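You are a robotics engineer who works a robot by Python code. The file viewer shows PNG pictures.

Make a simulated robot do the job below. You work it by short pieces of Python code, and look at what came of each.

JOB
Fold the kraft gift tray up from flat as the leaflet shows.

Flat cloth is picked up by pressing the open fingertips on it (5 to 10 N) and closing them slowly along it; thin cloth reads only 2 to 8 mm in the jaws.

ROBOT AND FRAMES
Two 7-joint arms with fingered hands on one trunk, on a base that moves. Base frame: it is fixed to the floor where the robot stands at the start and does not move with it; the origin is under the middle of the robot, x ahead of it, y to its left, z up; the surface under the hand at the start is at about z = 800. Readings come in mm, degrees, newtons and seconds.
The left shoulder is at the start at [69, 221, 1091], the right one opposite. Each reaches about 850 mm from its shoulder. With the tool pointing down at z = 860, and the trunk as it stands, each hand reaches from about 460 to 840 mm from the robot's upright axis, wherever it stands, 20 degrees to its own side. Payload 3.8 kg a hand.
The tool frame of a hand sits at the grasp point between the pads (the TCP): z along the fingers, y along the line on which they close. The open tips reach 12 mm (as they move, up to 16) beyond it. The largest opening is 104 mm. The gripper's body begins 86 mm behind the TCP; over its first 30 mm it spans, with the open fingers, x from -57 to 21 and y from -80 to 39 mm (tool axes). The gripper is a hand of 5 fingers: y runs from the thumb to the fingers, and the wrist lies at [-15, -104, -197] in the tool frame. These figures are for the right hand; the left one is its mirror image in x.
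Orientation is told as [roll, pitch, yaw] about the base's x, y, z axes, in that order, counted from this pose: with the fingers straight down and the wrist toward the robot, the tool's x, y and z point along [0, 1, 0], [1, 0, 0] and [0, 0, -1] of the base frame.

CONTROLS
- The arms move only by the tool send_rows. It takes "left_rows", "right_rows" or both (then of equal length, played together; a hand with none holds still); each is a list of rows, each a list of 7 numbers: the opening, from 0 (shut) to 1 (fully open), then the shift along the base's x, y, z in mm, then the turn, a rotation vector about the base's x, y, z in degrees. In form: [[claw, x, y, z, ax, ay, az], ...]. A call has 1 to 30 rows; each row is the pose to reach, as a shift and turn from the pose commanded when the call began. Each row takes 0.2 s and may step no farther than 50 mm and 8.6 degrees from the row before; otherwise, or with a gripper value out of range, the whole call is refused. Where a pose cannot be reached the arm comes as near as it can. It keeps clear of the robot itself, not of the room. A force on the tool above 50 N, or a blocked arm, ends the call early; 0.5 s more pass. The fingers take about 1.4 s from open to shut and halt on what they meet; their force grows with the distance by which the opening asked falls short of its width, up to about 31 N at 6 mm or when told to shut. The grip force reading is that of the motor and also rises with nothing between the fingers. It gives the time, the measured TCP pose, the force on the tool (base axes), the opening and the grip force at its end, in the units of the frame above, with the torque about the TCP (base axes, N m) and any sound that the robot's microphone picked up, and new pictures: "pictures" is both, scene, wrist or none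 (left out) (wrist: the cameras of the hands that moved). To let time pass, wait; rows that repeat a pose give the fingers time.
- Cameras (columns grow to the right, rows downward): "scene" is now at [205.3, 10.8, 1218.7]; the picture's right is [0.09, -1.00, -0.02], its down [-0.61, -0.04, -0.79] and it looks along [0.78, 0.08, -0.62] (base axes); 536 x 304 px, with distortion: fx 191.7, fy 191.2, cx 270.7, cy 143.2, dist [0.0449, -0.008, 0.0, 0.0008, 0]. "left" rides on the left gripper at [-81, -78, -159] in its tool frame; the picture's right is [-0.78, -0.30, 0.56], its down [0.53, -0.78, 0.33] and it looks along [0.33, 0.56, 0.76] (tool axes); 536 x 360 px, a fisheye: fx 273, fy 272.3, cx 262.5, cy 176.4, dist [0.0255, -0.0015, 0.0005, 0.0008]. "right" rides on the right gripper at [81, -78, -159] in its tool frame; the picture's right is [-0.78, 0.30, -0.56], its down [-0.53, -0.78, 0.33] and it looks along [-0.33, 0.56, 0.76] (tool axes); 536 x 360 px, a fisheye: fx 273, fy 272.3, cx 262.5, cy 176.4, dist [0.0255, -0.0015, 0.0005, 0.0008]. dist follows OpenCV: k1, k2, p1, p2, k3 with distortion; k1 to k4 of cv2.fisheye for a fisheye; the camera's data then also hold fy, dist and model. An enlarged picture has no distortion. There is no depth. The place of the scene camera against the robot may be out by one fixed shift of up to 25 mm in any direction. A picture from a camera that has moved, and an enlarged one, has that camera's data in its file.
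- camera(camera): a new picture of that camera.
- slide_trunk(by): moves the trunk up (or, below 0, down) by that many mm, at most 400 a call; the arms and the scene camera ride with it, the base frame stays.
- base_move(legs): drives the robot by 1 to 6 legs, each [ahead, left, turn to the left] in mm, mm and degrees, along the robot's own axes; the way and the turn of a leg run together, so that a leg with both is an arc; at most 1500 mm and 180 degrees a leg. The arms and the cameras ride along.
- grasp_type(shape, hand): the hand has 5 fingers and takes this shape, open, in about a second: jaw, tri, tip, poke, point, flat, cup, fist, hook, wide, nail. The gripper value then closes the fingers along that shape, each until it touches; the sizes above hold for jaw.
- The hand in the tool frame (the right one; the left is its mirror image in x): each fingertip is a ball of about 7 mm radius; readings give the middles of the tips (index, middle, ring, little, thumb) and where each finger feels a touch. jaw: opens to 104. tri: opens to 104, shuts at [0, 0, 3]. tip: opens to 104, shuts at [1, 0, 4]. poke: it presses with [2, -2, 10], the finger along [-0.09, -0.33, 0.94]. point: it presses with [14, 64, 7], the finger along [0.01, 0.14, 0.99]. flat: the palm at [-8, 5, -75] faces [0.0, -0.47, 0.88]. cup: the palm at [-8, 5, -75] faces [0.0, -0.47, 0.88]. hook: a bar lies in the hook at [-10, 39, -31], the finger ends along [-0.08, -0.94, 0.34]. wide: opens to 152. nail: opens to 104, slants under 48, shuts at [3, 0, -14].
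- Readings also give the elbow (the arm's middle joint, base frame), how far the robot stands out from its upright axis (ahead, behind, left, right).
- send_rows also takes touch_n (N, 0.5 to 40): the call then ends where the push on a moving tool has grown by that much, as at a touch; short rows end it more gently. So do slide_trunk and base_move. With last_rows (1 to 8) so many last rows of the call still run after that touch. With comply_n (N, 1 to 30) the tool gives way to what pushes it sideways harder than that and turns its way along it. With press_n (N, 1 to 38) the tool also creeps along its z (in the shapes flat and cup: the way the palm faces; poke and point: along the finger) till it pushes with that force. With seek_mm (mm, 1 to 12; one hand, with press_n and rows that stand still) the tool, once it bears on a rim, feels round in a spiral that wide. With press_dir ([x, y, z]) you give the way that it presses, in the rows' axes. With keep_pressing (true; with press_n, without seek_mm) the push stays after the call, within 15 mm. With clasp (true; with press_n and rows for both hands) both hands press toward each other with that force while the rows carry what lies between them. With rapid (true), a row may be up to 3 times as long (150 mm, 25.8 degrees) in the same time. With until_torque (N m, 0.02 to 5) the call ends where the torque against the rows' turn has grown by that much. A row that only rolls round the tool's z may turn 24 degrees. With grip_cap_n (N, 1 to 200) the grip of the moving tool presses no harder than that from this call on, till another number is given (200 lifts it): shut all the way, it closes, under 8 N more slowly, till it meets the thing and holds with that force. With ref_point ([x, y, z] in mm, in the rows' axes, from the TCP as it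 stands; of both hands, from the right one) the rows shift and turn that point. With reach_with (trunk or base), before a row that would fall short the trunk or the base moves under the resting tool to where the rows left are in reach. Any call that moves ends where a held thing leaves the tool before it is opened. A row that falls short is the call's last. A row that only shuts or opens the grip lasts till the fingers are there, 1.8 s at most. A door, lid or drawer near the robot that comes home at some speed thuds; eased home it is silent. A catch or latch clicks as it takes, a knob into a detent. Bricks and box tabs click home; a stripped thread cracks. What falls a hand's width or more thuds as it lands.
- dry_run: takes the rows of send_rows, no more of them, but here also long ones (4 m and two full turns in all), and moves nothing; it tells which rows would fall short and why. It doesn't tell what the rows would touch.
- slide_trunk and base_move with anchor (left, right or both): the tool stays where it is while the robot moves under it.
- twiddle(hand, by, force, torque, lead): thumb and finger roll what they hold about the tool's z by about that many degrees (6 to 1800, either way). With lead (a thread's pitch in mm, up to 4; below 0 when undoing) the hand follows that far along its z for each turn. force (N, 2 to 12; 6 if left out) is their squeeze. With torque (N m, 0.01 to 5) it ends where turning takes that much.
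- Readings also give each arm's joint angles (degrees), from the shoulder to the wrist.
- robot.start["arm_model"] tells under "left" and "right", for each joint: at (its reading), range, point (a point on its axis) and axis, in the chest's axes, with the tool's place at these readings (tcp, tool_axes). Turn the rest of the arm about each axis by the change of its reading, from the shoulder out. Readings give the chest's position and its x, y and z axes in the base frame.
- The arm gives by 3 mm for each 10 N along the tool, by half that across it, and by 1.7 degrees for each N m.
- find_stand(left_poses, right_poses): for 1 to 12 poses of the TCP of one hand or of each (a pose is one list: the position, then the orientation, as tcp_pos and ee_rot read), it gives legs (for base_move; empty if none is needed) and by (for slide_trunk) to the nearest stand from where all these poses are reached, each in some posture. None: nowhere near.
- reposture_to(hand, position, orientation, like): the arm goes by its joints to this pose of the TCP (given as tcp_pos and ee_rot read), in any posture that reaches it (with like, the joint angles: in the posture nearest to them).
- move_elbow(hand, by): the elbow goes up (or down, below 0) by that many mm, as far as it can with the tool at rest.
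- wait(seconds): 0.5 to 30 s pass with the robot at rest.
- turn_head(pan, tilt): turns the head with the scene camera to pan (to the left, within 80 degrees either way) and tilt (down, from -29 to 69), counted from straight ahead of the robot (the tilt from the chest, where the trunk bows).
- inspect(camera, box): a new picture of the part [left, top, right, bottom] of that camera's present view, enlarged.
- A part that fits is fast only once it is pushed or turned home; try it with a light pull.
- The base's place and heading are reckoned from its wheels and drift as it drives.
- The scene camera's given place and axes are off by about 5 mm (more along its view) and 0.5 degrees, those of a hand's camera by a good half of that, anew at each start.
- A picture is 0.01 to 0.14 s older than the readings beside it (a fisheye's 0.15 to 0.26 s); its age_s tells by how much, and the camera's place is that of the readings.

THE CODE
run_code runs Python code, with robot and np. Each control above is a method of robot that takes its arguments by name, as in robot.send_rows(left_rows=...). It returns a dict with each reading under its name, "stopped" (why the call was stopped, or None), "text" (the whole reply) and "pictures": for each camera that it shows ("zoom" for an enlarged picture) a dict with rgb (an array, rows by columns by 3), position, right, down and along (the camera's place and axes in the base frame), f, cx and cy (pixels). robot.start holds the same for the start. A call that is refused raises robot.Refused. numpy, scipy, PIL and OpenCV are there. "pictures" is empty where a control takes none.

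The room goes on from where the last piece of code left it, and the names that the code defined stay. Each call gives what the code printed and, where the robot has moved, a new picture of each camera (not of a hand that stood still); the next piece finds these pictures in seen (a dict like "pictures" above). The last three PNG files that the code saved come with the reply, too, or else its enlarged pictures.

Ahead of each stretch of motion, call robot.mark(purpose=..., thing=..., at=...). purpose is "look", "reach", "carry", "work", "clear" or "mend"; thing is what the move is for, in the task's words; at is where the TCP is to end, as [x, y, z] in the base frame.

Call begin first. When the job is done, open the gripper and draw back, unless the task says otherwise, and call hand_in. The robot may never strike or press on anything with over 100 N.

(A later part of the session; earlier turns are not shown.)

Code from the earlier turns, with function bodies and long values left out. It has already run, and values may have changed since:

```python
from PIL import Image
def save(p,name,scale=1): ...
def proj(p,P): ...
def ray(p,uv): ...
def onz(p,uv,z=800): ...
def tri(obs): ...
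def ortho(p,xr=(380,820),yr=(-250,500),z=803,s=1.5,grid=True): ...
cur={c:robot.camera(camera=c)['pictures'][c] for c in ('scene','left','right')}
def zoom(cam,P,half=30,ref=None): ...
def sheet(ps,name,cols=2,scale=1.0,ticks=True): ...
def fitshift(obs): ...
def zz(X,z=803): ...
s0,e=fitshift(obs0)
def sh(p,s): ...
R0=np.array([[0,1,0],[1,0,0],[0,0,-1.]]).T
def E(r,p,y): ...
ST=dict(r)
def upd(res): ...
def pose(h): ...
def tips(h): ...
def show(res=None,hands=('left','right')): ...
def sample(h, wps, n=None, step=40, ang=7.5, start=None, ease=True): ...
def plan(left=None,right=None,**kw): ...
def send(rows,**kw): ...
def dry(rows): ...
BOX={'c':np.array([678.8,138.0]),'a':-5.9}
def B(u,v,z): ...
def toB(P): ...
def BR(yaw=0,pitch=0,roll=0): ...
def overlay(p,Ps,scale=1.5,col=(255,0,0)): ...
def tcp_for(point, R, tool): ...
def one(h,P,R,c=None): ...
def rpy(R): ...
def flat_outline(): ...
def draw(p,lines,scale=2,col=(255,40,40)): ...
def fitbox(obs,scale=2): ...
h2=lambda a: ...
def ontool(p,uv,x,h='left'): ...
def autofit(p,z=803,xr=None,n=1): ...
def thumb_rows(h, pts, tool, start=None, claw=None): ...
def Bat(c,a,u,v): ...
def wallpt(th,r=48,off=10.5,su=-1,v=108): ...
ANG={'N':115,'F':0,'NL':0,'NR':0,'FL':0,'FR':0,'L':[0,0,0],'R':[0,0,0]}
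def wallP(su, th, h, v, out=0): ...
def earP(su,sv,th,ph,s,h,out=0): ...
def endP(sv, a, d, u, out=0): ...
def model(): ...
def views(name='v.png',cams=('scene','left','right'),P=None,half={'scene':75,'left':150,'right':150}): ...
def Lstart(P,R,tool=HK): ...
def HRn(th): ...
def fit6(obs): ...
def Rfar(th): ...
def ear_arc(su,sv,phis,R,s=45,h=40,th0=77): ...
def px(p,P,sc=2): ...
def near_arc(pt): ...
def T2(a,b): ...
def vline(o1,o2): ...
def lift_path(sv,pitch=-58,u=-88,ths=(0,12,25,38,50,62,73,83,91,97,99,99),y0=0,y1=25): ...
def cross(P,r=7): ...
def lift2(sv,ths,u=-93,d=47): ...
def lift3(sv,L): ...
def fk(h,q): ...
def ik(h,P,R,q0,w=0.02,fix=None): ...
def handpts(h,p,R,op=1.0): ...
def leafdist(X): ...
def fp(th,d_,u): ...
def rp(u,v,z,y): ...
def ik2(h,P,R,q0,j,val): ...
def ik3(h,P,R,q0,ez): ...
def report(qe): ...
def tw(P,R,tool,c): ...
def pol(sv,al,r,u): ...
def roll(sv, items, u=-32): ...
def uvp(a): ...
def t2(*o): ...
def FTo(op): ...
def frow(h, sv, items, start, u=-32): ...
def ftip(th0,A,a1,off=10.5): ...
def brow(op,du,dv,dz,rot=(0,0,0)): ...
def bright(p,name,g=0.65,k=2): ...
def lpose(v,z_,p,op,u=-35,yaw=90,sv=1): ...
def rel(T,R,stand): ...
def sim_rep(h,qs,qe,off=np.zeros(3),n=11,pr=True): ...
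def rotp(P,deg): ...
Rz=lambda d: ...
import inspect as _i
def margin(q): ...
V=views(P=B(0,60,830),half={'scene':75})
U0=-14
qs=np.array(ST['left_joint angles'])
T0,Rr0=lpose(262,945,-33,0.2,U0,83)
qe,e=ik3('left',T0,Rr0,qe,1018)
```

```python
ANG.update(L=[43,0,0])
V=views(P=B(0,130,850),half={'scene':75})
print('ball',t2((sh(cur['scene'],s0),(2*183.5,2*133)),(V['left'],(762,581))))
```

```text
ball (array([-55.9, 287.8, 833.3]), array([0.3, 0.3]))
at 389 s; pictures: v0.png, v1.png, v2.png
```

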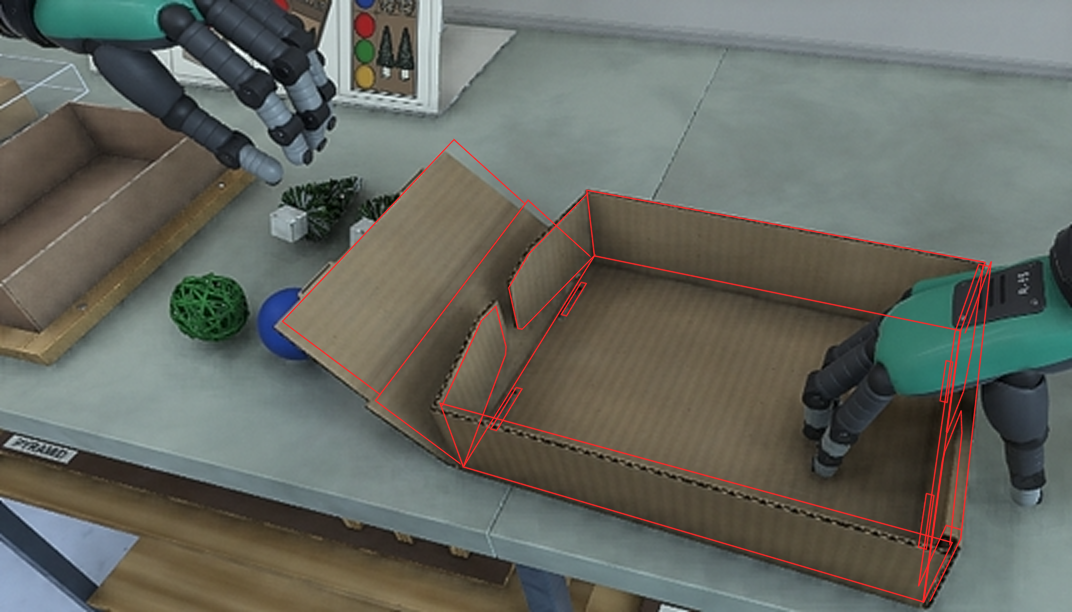

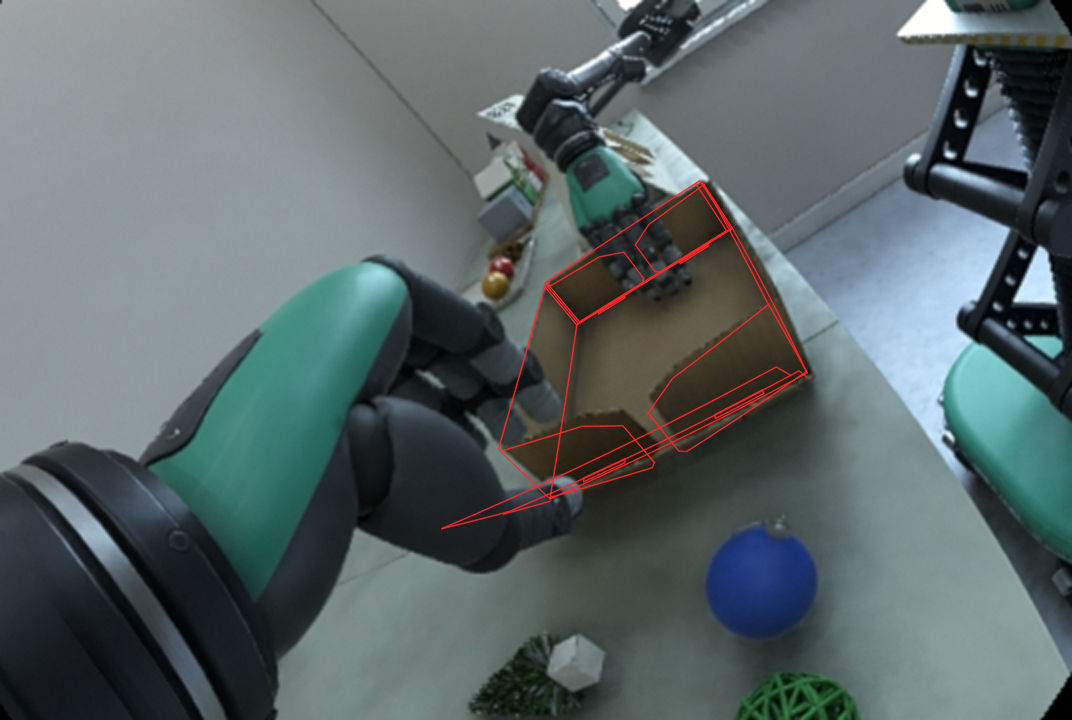

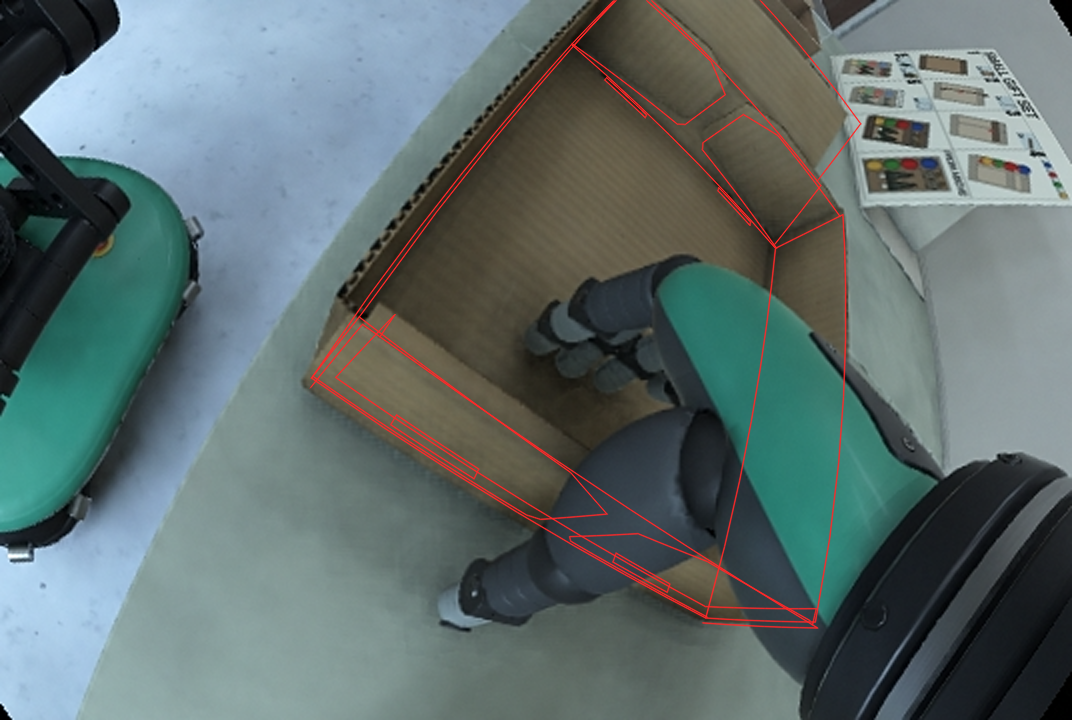

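```python
print(np.round(ftip(89,135,58),1))
items=[(258,912,-35,.2,83),(251,886,-37,.2,83),(238,875,-38,.2,83),(222,885,-38,.25,84),(203,901,-37,.33,85),(178,913,-35,.45,86),(150,919,-32,.58,87),(130,919,-29,.66,88),(112,916,-27,.68,88)]
rows,NS=frow('left',1,items,pose('left'),u=U0)
d=dry({'left_rows':rows})
if 'every row' in d['text']:
    robot.mark(purpose='work',thing='kraft gift tray (hold it down)',at=ST['right_tcp_pos'])
    send({'right_rows':[[0.88,0,0,0,0,0,0]]*3},press_n=15,keep_pressing=True)
    rows,NS=frow('left',1,items,pose('left'),u=U0)
    robot.mark(purpose='work',thing='kraft gift tray, left end wall',at=NS[0].round(0).tolist())
    res=send({'left_rows':rows})
    ANG.update(L=[89,24,22],NL=90,FL=90)
    V=views(P=B(0,110,860),half={'scene':60})
```

```text
[108.7 915.9]
rows [9] every row is in reach
left fingertips at the last pose, as now bent (base frame): [[501.0, 209.0, 906.0], [518.0, 208.0, 906.0], [534.0, 207.0, 910.0], [550.0, 209.0, 921.0], [511.0, 242.0, 890.0]]
stopped: None | t 390.2
   right_touch: [-, [-9.3, 53.5, 11.5], -, -, -]
   right joints allow a turn about the tool's z of: [20.0, -330.0]
left [526.8, 352.2, 939.1] [0.1, -32.9, -91.0] F [-0.1, 0.2, -0.4] T [0.0, 0.01, 0.04] w 19.9 gf 0.2 elb [234.5, 450.8, 1013.2] q [73.4, 50.4, -38.5, 48.3, 128.9, -105.5, -86.9]
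right [455.5, -42.5, 817.0] [-0.1, 2.6, 84.9] F [-2.2, -3.2, 12.8] T [0.64, -0.19, 0.06] w 92.5 gf 0.0 elb [257.3, -392.0, 1001.2] q [77.0, 45.3, -72.1, 104.3, -89.1, 64.2, 147.5]
stopped: None | t 392.5
   left_touch: [[-10.1, 44.8, 12.1], [7.1, 48.2, 10.8], -, -, -]
   right_touch: [-, [-8.9, 54.0, 11.7], -, -, -]
   left joints allow a turn about the tool's z of: [90.0, -260.0]
left [507.9, 228.5, 899.5] [0.2, -27.0, -96.6] F [0.8, 4.3, 0.6] T [-0.1, 0.0, -0.03] w 72.2 gf 0.0 elb [220.4, 447.6, 984.2] q [64.4, 49.5, -40.8, 73.7, 125.5, -90.2, -78.9]
right [455.4, -42.8, 817.3] [-0.1, 2.4, 84.9] F [-2.8, -6.5, 15.4] T [0.74, -0.13, 0.07] w 92.8 gf 0.1 elb [255.5, -393.4, 1005.8] q [76.9, 45.5, -71.9, 104.5, -89.0, 64.0, 147.3]
at 393 s; pictures: scene, left, v0.png, v1.png, v2.png
```

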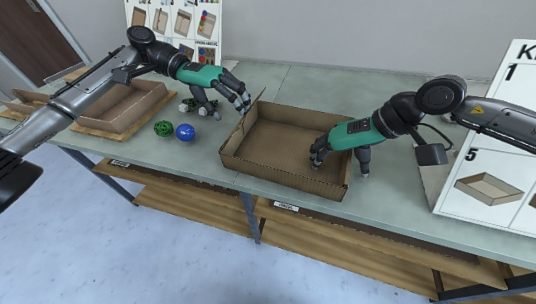

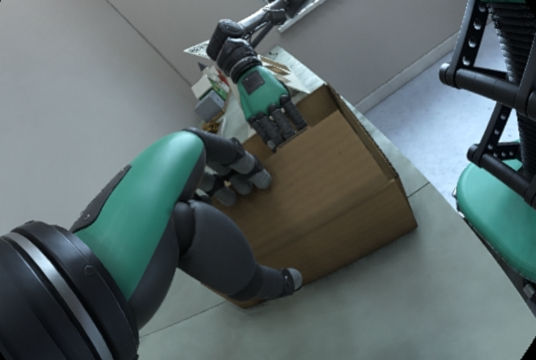

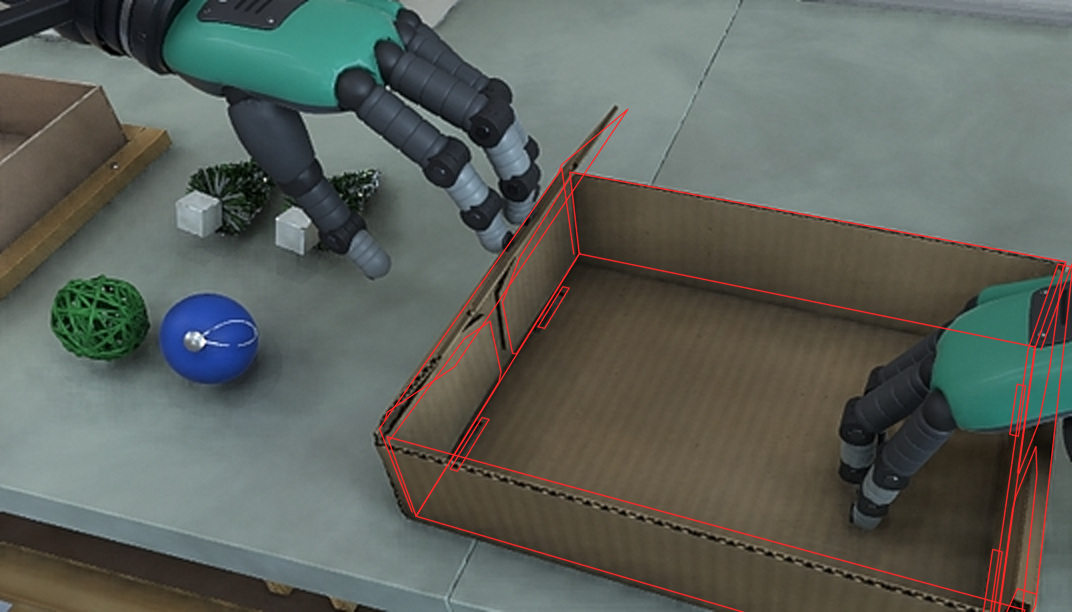

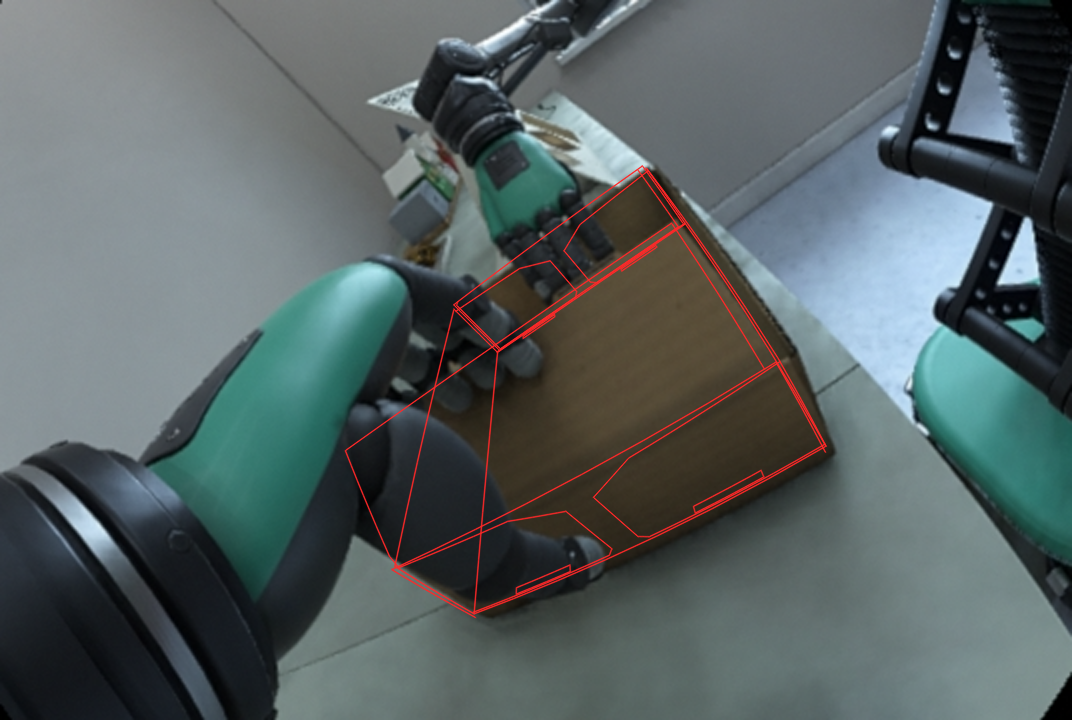

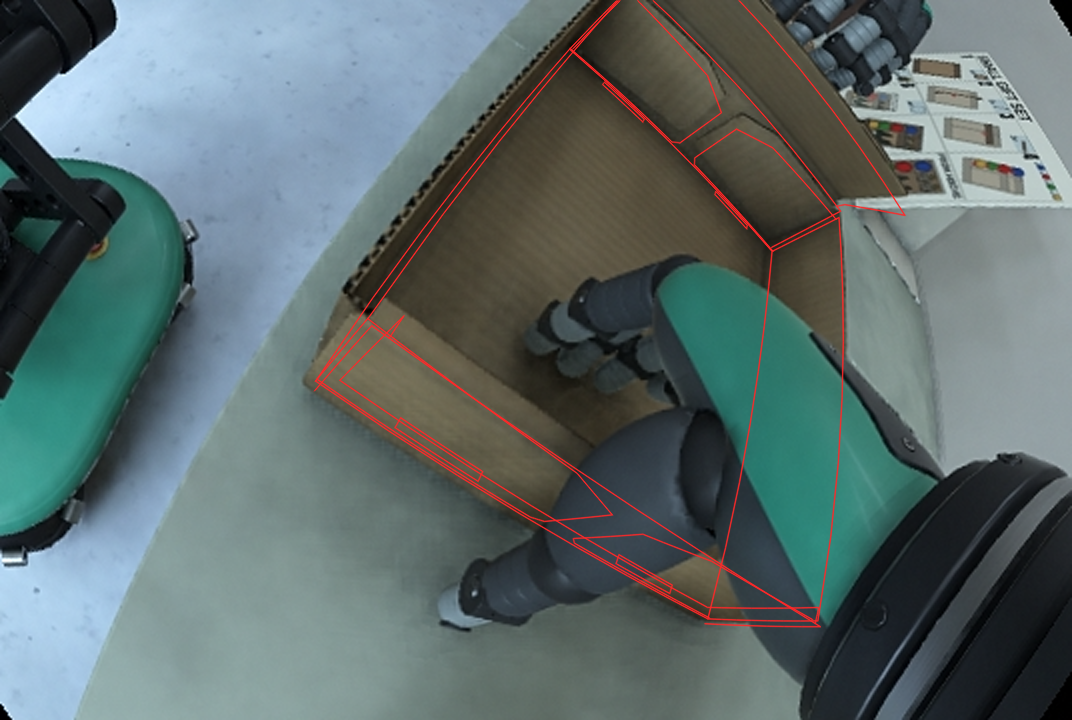

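```python
print('far free corner',t2((V['scene'],(616,106)),(V['right'],(907,196))))
print('near free corner',t2((V['scene'],(464,326)),(V['left'],(675,224))))
print('near top crease corner',t2((V['scene'],(381,428)),(V['left'],(792,357))))
p,Q=pose('left'); print('fingertips box',[toB(p+Q.as_matrix()@R0@np.array(t)).round(1) for t in ST['left_fingertips']])
for A in (125,130,135): b=A-89; print(A,endP(1,[89,b*.53,b*.47],130,98,0).round(1),np.round(ftip(89,A,54),1))
z=zoom('scene',B(0,135,850),half=32); Image.fromarray(z['rgb']).resize((1072,608),Image.BICUBIC).save('z0.png')
z=zoom('right',B(0,135,850),half=60); bright(z,'z1.png',0.75)
```

```text
far free corner (array([ 87.8,  96.8, 922.3]), array([0.1, 0.1]))
near free corner (array([-92.1,  97.3, 920.3]), array([8.6, 8.6]))
near top crease corner (array([-106.3,  139.9,  865.7]), array([3.4, 3.4]))
fingertips box [array([-21.4, 114.1, 914.9]), array([ -4.3, 110.8, 918.8]), array([ 11.9, 116.3, 918.5]), array([ 25.5, 122.7, 930.1]), array([-17. , 190.9, 877. ])]
125 [ 98.  103.5 921.8] [119.6 917.2]
130 [ 98.   99.1 918.5] [115.5 915.3]
135 [ 98.   94.9 914.8] [111.5 913.1]
at 393 s; pictures: z0.png, z1.png
```

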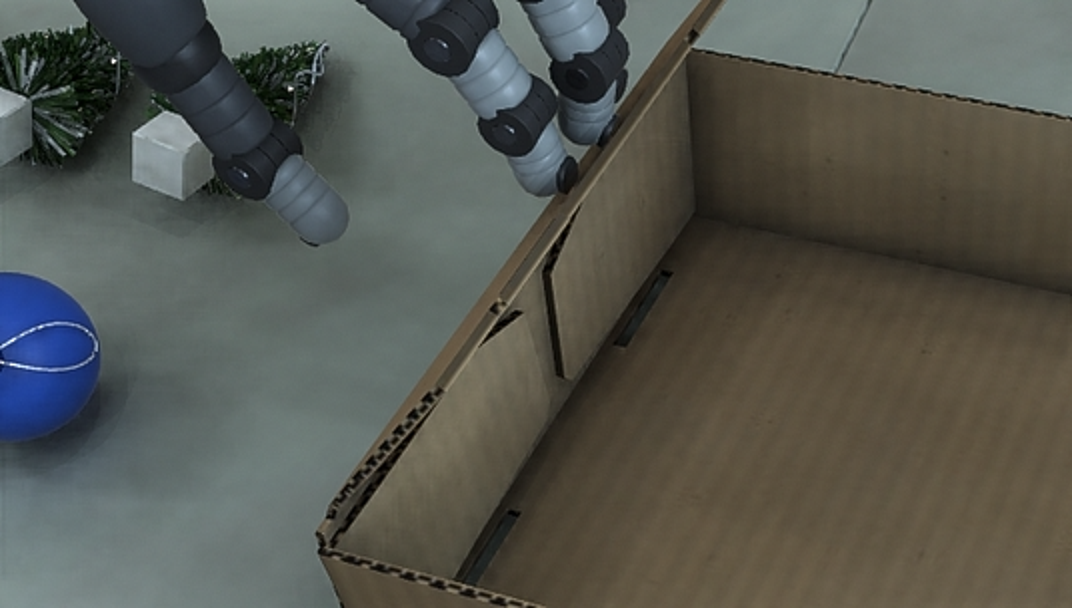

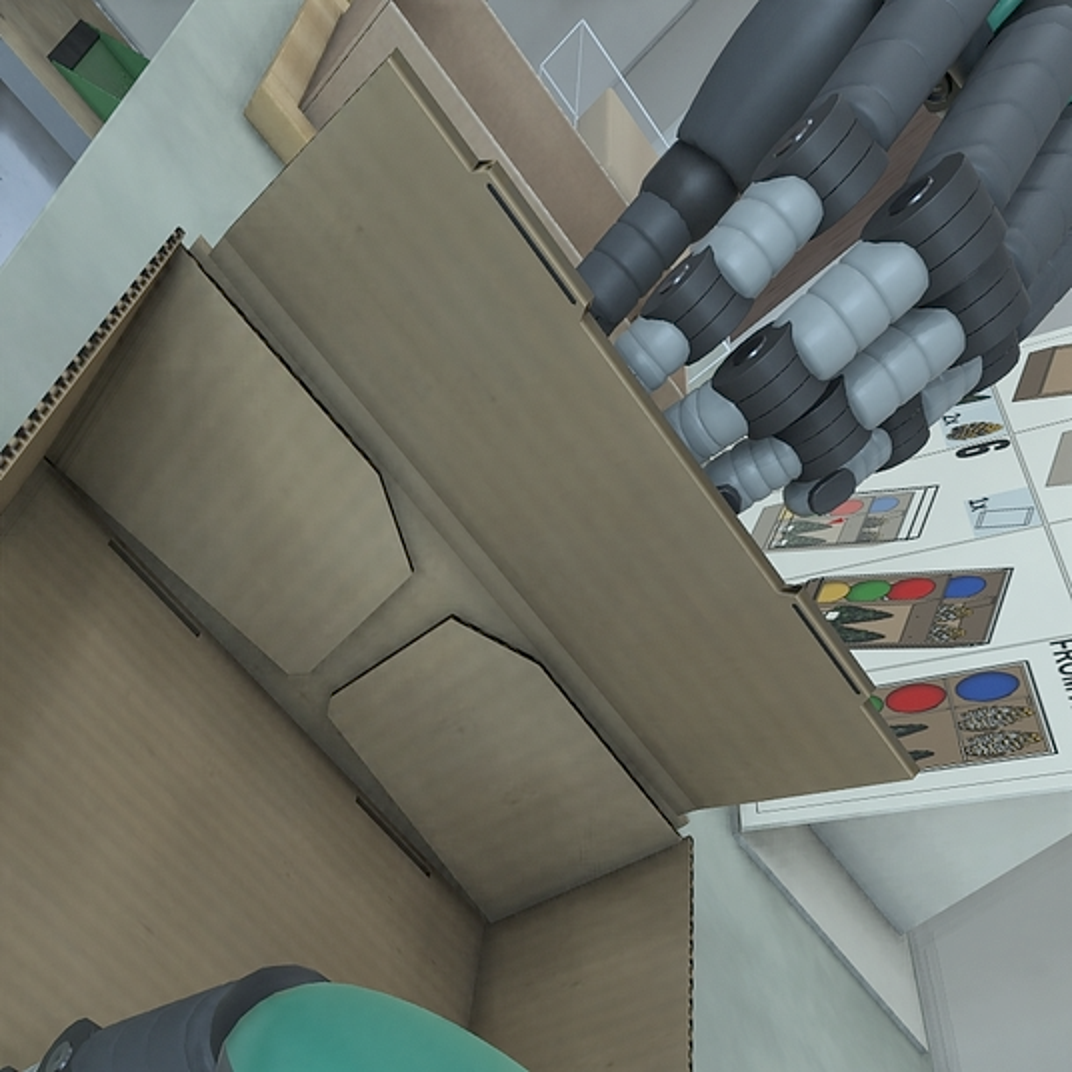

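```python
z=sh(zoom('scene',B(0,135,850),half=32),s0); print(z['rgb'].shape)
k=1072/z['rgb'].shape[1]
for px in ((667,272),(620,346),(515,512),(694,215)):
    print(px,toB(onz(z,(np.array(px)+.5)/k-.5,803)).round(1))
print('top near wall corner',toB(onz(z,(np.array((321,547))+.5)/k-.5,863.5)).round(1),'top far',toB(onz(z,(np.array((690,50))+.5)/k-.5,863.5)).round(1))
z1=zoom('right',B(0,135,850),half=60); k1=1072/z1['rgb'].shape[1]
for px in ((112,541),(197,634),(359,797),(429,875),(490,920)):
    print(px,toB(onz(z1,(np.array(px)+.5)/k1-.5,803)).round(1))
```

```text
(306, 536, 3)
(667, 272) [ 67.5 132.  803. ]
(620, 346) [ 31.8 132.4 803. ]
(515, 512) [-39.2 133.2 803. ]
(694, 215) [ 96.1 134.5 803. ]
top near wall corner [-107.7  139.4  863.5] top far [102.9 132.7 863.5]
(112, 541) [-77.8 136.7 803. ]
(197, 634) [-41.7 135.3 803. ]
(359, 797) [ 32.2 138.3 803. ]
(429, 875) [ 68.3 136.4 803. ]
(490, 920) [ 99.7 145.  803. ]
at 393 s; pictures: 580_zoom.png, 581_zoom.png
```

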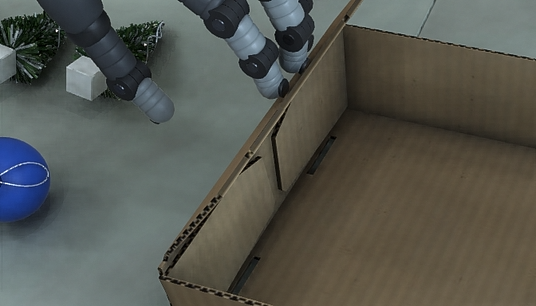

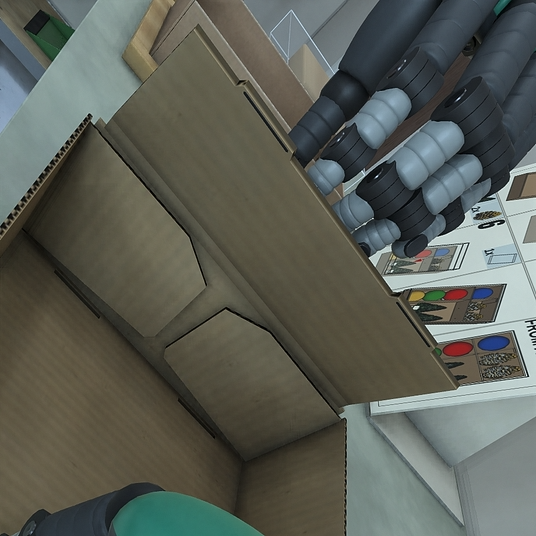

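```python
BOX['c']=B(-4,1,0)[:2]; U0=-10
rec=[(89,137,58,-27),(90,145,59,-27),(90,153,59,-27),(90,162,58.5,-27),(90,170,58,-27),(89,178,57,-26),(88,186,56,-24),(87,194,55,-21),(86,202,55,-18),(86,209,54,-15)]
items=[]
for i,(t,A,a1,p) in enumerate(rec):
    v,z_=ftip(t,A,a1); items.append((v,z_-2,p,0.68,min(90,88.5+0.5*i)))
print(np.round(items,1))
rows,NS2=frow('left',1,items,NS,u=U0)
print(np.round(rows,1))
d=dry({'left_rows':rows})
if 'every row' in d['text']:
    robot.mark(purpose='work',thing='kraft gift tray, left inner wall',at=NS2[0].round(0).tolist())
    res=send({'left_rows':rows},touch_n=13)
    ANG.update(L=[87,64,58])
    V=views(P=B(0,110,850),half={'scene':50})
```

```text
[[107.1 912.8 -27.    0.7  88.5]
 [ 99.  908.5 -27.    0.7  89. ]
 [ 93.6 902.8 -27.    0.7  89.5]
 [ 88.9 895.4 -27.    0.7  90. ]
 [ 85.9 888.4 -27.    0.7  90. ]
 [ 85.4 881.1 -26.    0.7  90. ]
 [ 86.  873.8 -24.    0.7  90. ]
 [ 87.5 866.6 -21.    0.7  90. ]
 [ 89.1 859.4 -18.    0.7  90. ]
 [ 91.1 853.6 -15.    0.7  90. ]]
[[  0.7  -0.2  -3.9  -3.2   0.    0.   -0.5]
 [  0.7  -1.  -11.9  -7.5   0.    0.   -1. ]
 [  0.7  -1.4 -17.4 -13.2  -0.    0.   -1.5]
 [  0.7  -1.8 -22.  -20.6  -0.   -0.   -2. ]
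 [  0.7  -2.2 -25.  -27.6  -0.   -0.   -2. ]
 [  0.7  -2.2 -25.2 -34.2   1.   -0.1  -2. ]
 [  0.7  -2.1 -24.1 -40.1   3.   -0.4  -2. ]
 [  0.7  -1.8 -22.  -45.2   6.   -0.7  -2. ]
 [  0.7  -1.5 -19.9 -50.3   8.9  -1.1  -2. ]
 [  0.7  -1.1 -17.5 -53.8  11.9  -1.5  -2. ]]
rows [10] every row is in reach
left fingertips at the last pose, as now bent (base frame): [[496.0, 168.0, 853.0], [512.0, 160.0, 857.0], [529.0, 163.0, 856.0], [544.0, 165.0, 868.0], [515.0, 248.0, 832.0]]
stopped: None | t 395.7
   left_touch: [[-6.2, 39.1, 8.9], [10.0, 41.8, 11.5], -, -, -]
   right_touch: [-, [-9.4, 62.5, 11.5], -, -, -]
   left joints allow a turn about the tool's z of: [100.0, -230.0]
left [507.7, 208.6, 846.5] [-0.4, -15.4, -98.4] F [-0.9, -1.8, 2.4] T [-0.11, 0.02, 0.0] w 71.9 gf 0.1 elb [229.5, 436.6, 980.5] q [65.8, 47.5, -47.8, 76.9, 115.3, -86.5, -77.9]
right [456.0, -42.6, 817.1] [-0.2, 2.2, 84.8] F [1.2, -2.6, 14.7] T [0.78, -0.19, 0.0] w 96.0 gf 0.1 elb [255.5, -393.4, 1005.8] q [76.8, 45.5, -71.9, 104.5, -89.1, 63.9, 147.4]
at 396 s; pictures: scene, right, left, v0.png, v1.png, v2.png
```

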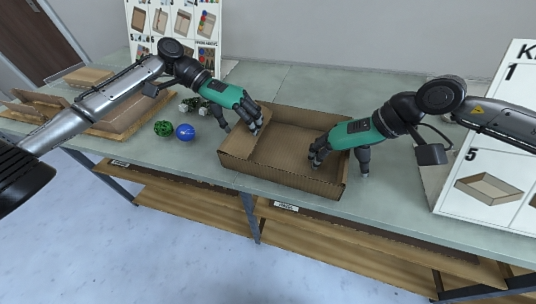

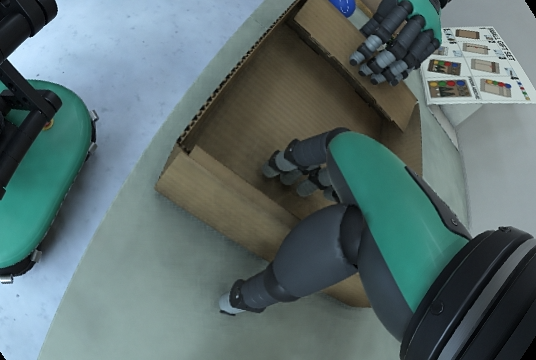

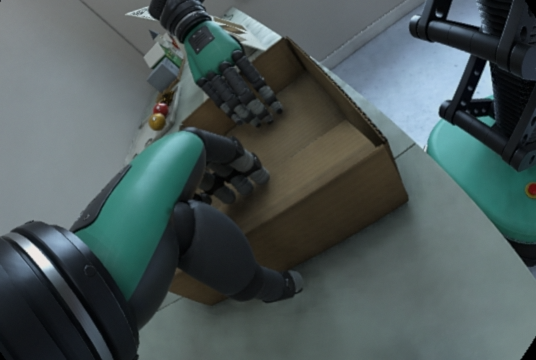

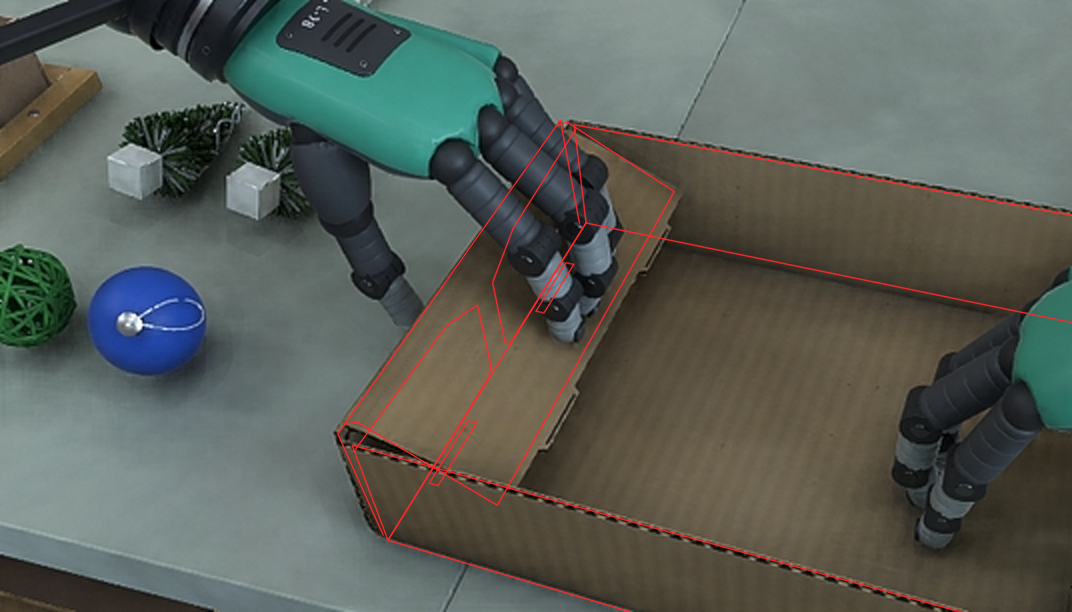

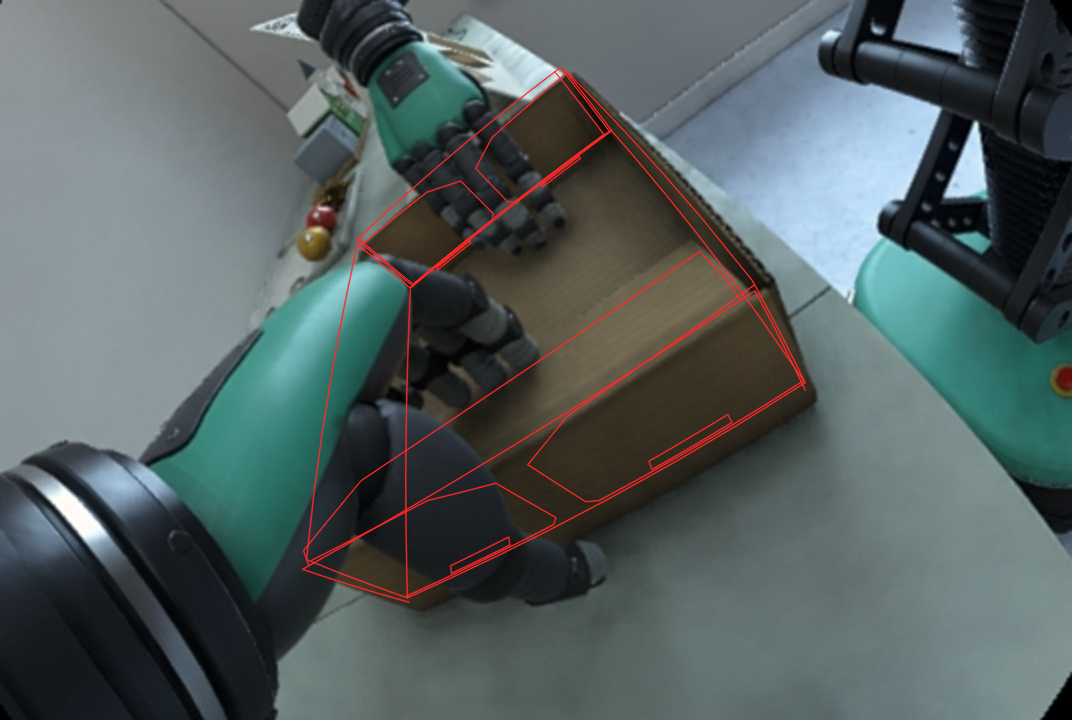

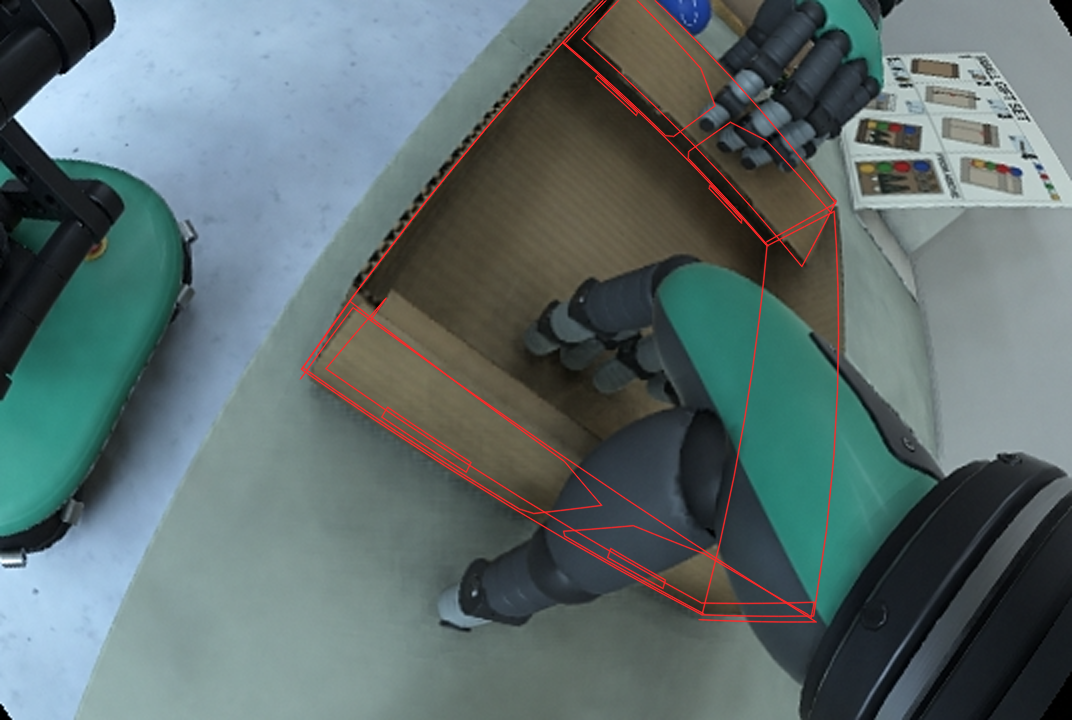

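```python
rec=[(88,214,52,-11),(89,221,51,-6),(89,228,50,-2),(89,234,48,0)]
items=[]
for t,A,a1,p in rec:
    v,z_=ftip(t,A,a1); items.append((v,z_-2,p,0.68,90))
print(np.round(items,1))
rows,NS3=frow('left',1,items,NS2,u=U0); print(toB(NS3[0]))
d=dry({'left_rows':rows})
if 'every row' in d['text']:
    robot.mark(purpose='work',thing='kraft gift tray, left inner wall',at=NS3[0].round(0).tolist())
    res=send({'left_rows':rows},touch_n=13)
    ANG.update(L=[88,76,70])
    V=views(P=B(0,110,840),half={'scene':45})
```

```text
[[ 91.7 850.5 -11.    0.7  90. ]
 [ 93.5 845.6  -6.    0.7  90. ]
 [ 96.8 841.1  -2.    0.7  90. ]
 [100.7 838.7   0.    0.7  90. ]]
[-10.  143.1 842.5]
rows [4] every row is in reach
left fingertips at the last pose, as now bent (base frame): [[497.0, 178.0, 838.0], [514.0, 175.0, 838.0], [531.0, 172.0, 841.0], [545.0, 169.0, 855.0], [516.0, 261.0, 839.0]]
stopped: None | t 397.0
   left_touch: [[-6.5, 39.8, 8.2], [12.2, 40.8, 9.7], -, -, -]
   right_touch: [-, [-8.9, 60.1, 11.9], -, -, -]
   left joints allow a turn about the tool's z of: [110.0, -220.0]
left [508.9, 216.2, 841.9] [0.1, -0.1, -98.2] F [-0.3, -3.5, 1.3] T [-0.12, -0.01, 0.0] w 72.5 gf 0.1 elb [236.1, 438.2, 996.1] q [70.5, 48.1, -52.7, 83.4, 103.1, -87.0, -69.8]
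right [456.7, -41.1, 815.6] [-0.3, 2.2, 84.7] F [1.8, 2.6, 15.4] T [0.88, -0.25, -0.03] w 94.6 gf 0.1 elb [255.9, -395.9, 1006.4] q [76.7, 45.4, -71.9, 104.4, -89.1, 63.5, 147.3]
at 397 s; pictures: scene, left, v0.png, v1.png, v2.png
```

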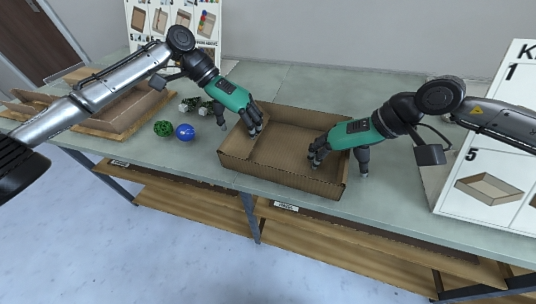

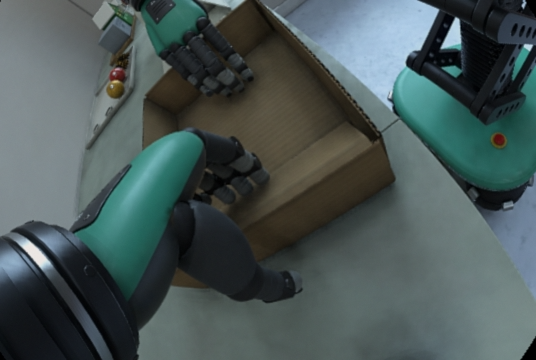

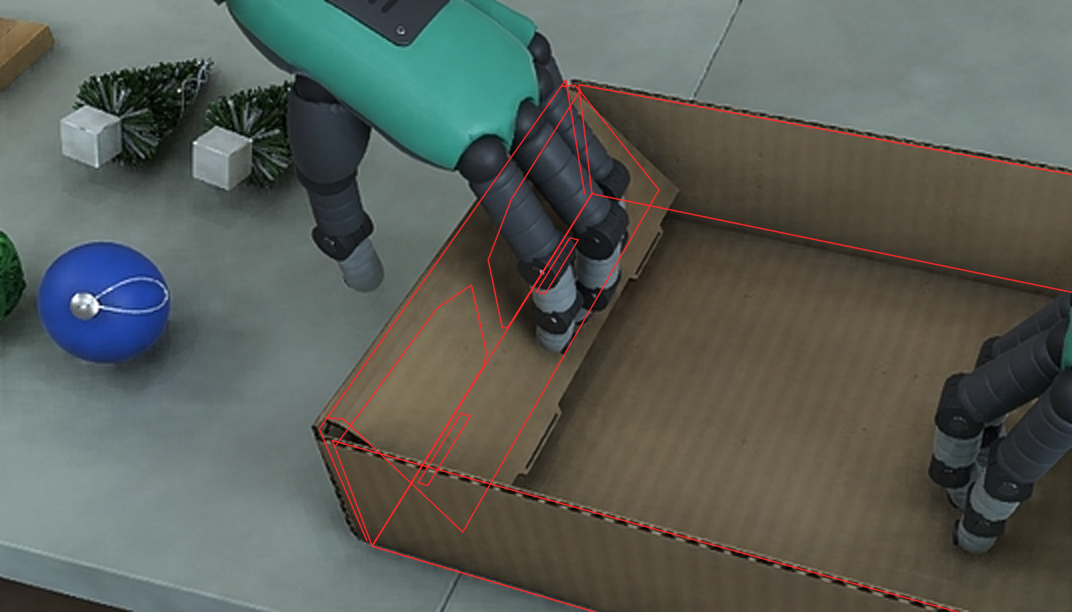

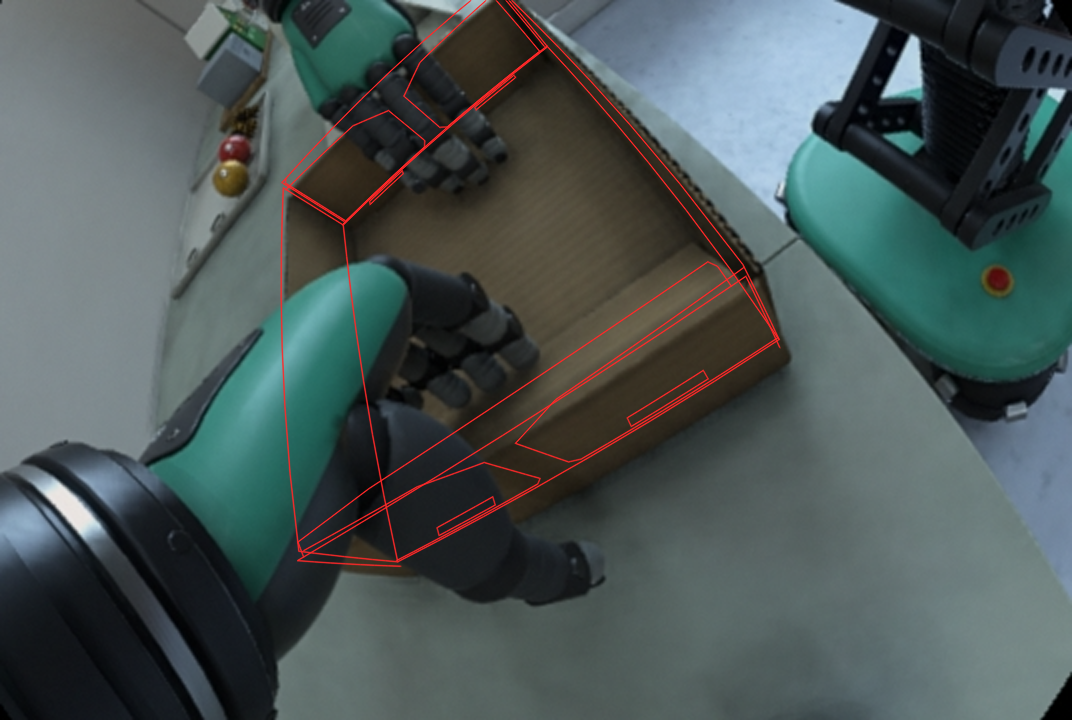

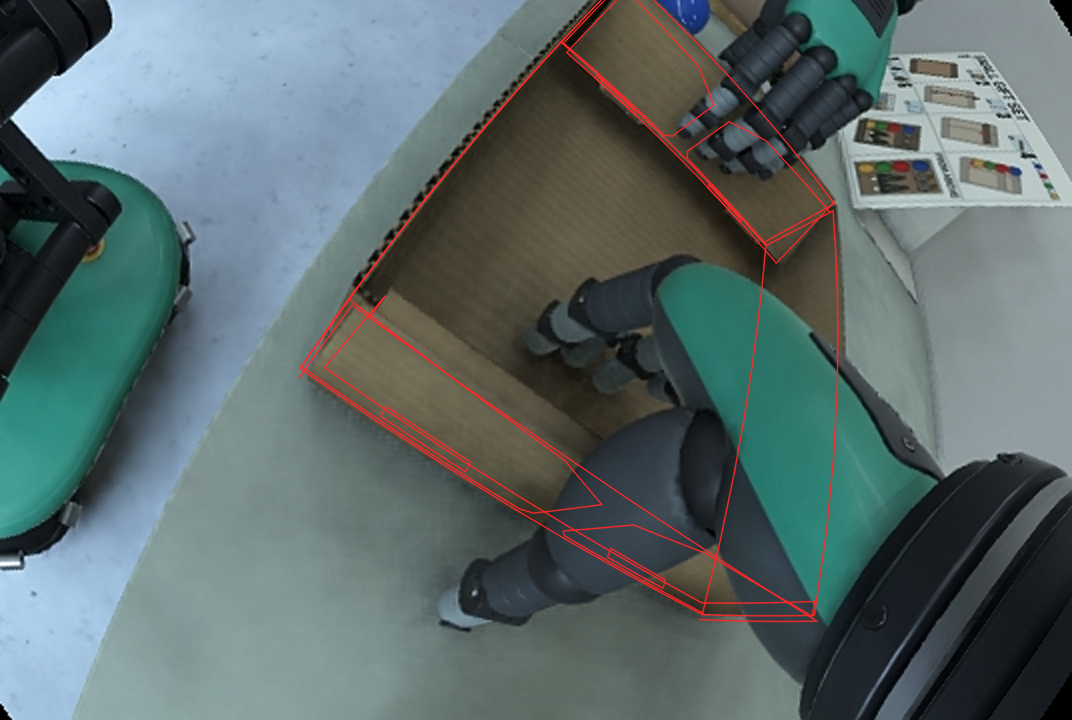

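```python
rows=[brow(0.5,0,-1,-4),brow(0.3,0,-3,-7),brow(0.12,0,-4,-9),brow(0,0,-4,-10)]+[brow(0,0,-4,-10)]*5
robot.mark(purpose='work',thing='kraft gift tray, left inner wall',at=B(U0,139,832.5).round(0).tolist())
res=send({'left_rows':rows},grip_cap_n=31)
print(ST['left_fingertips'],toB(pose('left')[0]))
ANG.update(L=[88,88,84])
V=views(P=B(0,120,835),half={'scene':40})
```

```text
stopped: None | t 399.3
   left_touch: [[-6.0, 31.3, 6.7], [10.9, 31.1, 7.4], -, -, -]
   right_touch: [-, [-8.5, 51.8, 12.4], -, -, -]
   left joints allow a turn about the tool's z of: [110.0, -220.0]
left [508.5, 213.2, 833.8] [0.0, -0.2, -98.2] F [0.1, -3.0, 1.8] T [-0.08, 0.04, 0.03] w 53.3 gf 5.2 elb [235.4, 436.4, 991.6] q [69.7, 47.6, -52.9, 83.1, 102.5, -86.2, -70.0]
right [455.9, -40.9, 816.3] [-0.3, 2.0, 84.9] F [1.6, 4.9, 14.7] T [0.81, -0.21, 0.03] w 91.5 gf 0.0 elb [254.2, -395.0, 1000.8] q [76.7, 45.4, -71.9, 104.4, -89.2, 63.5, 147.3]
[[-6.7, 35.2, 4.2], [10.8, 35.9, 4.6], [27.4, 38.6, 0.9], [43.3, 34.3, -13.2], [-0.1, -30.7, 2.0]] [-10.1 137.7 833.8]
at 402 s; pictures: scene, left, v0.png, v1.png, v2.png
```

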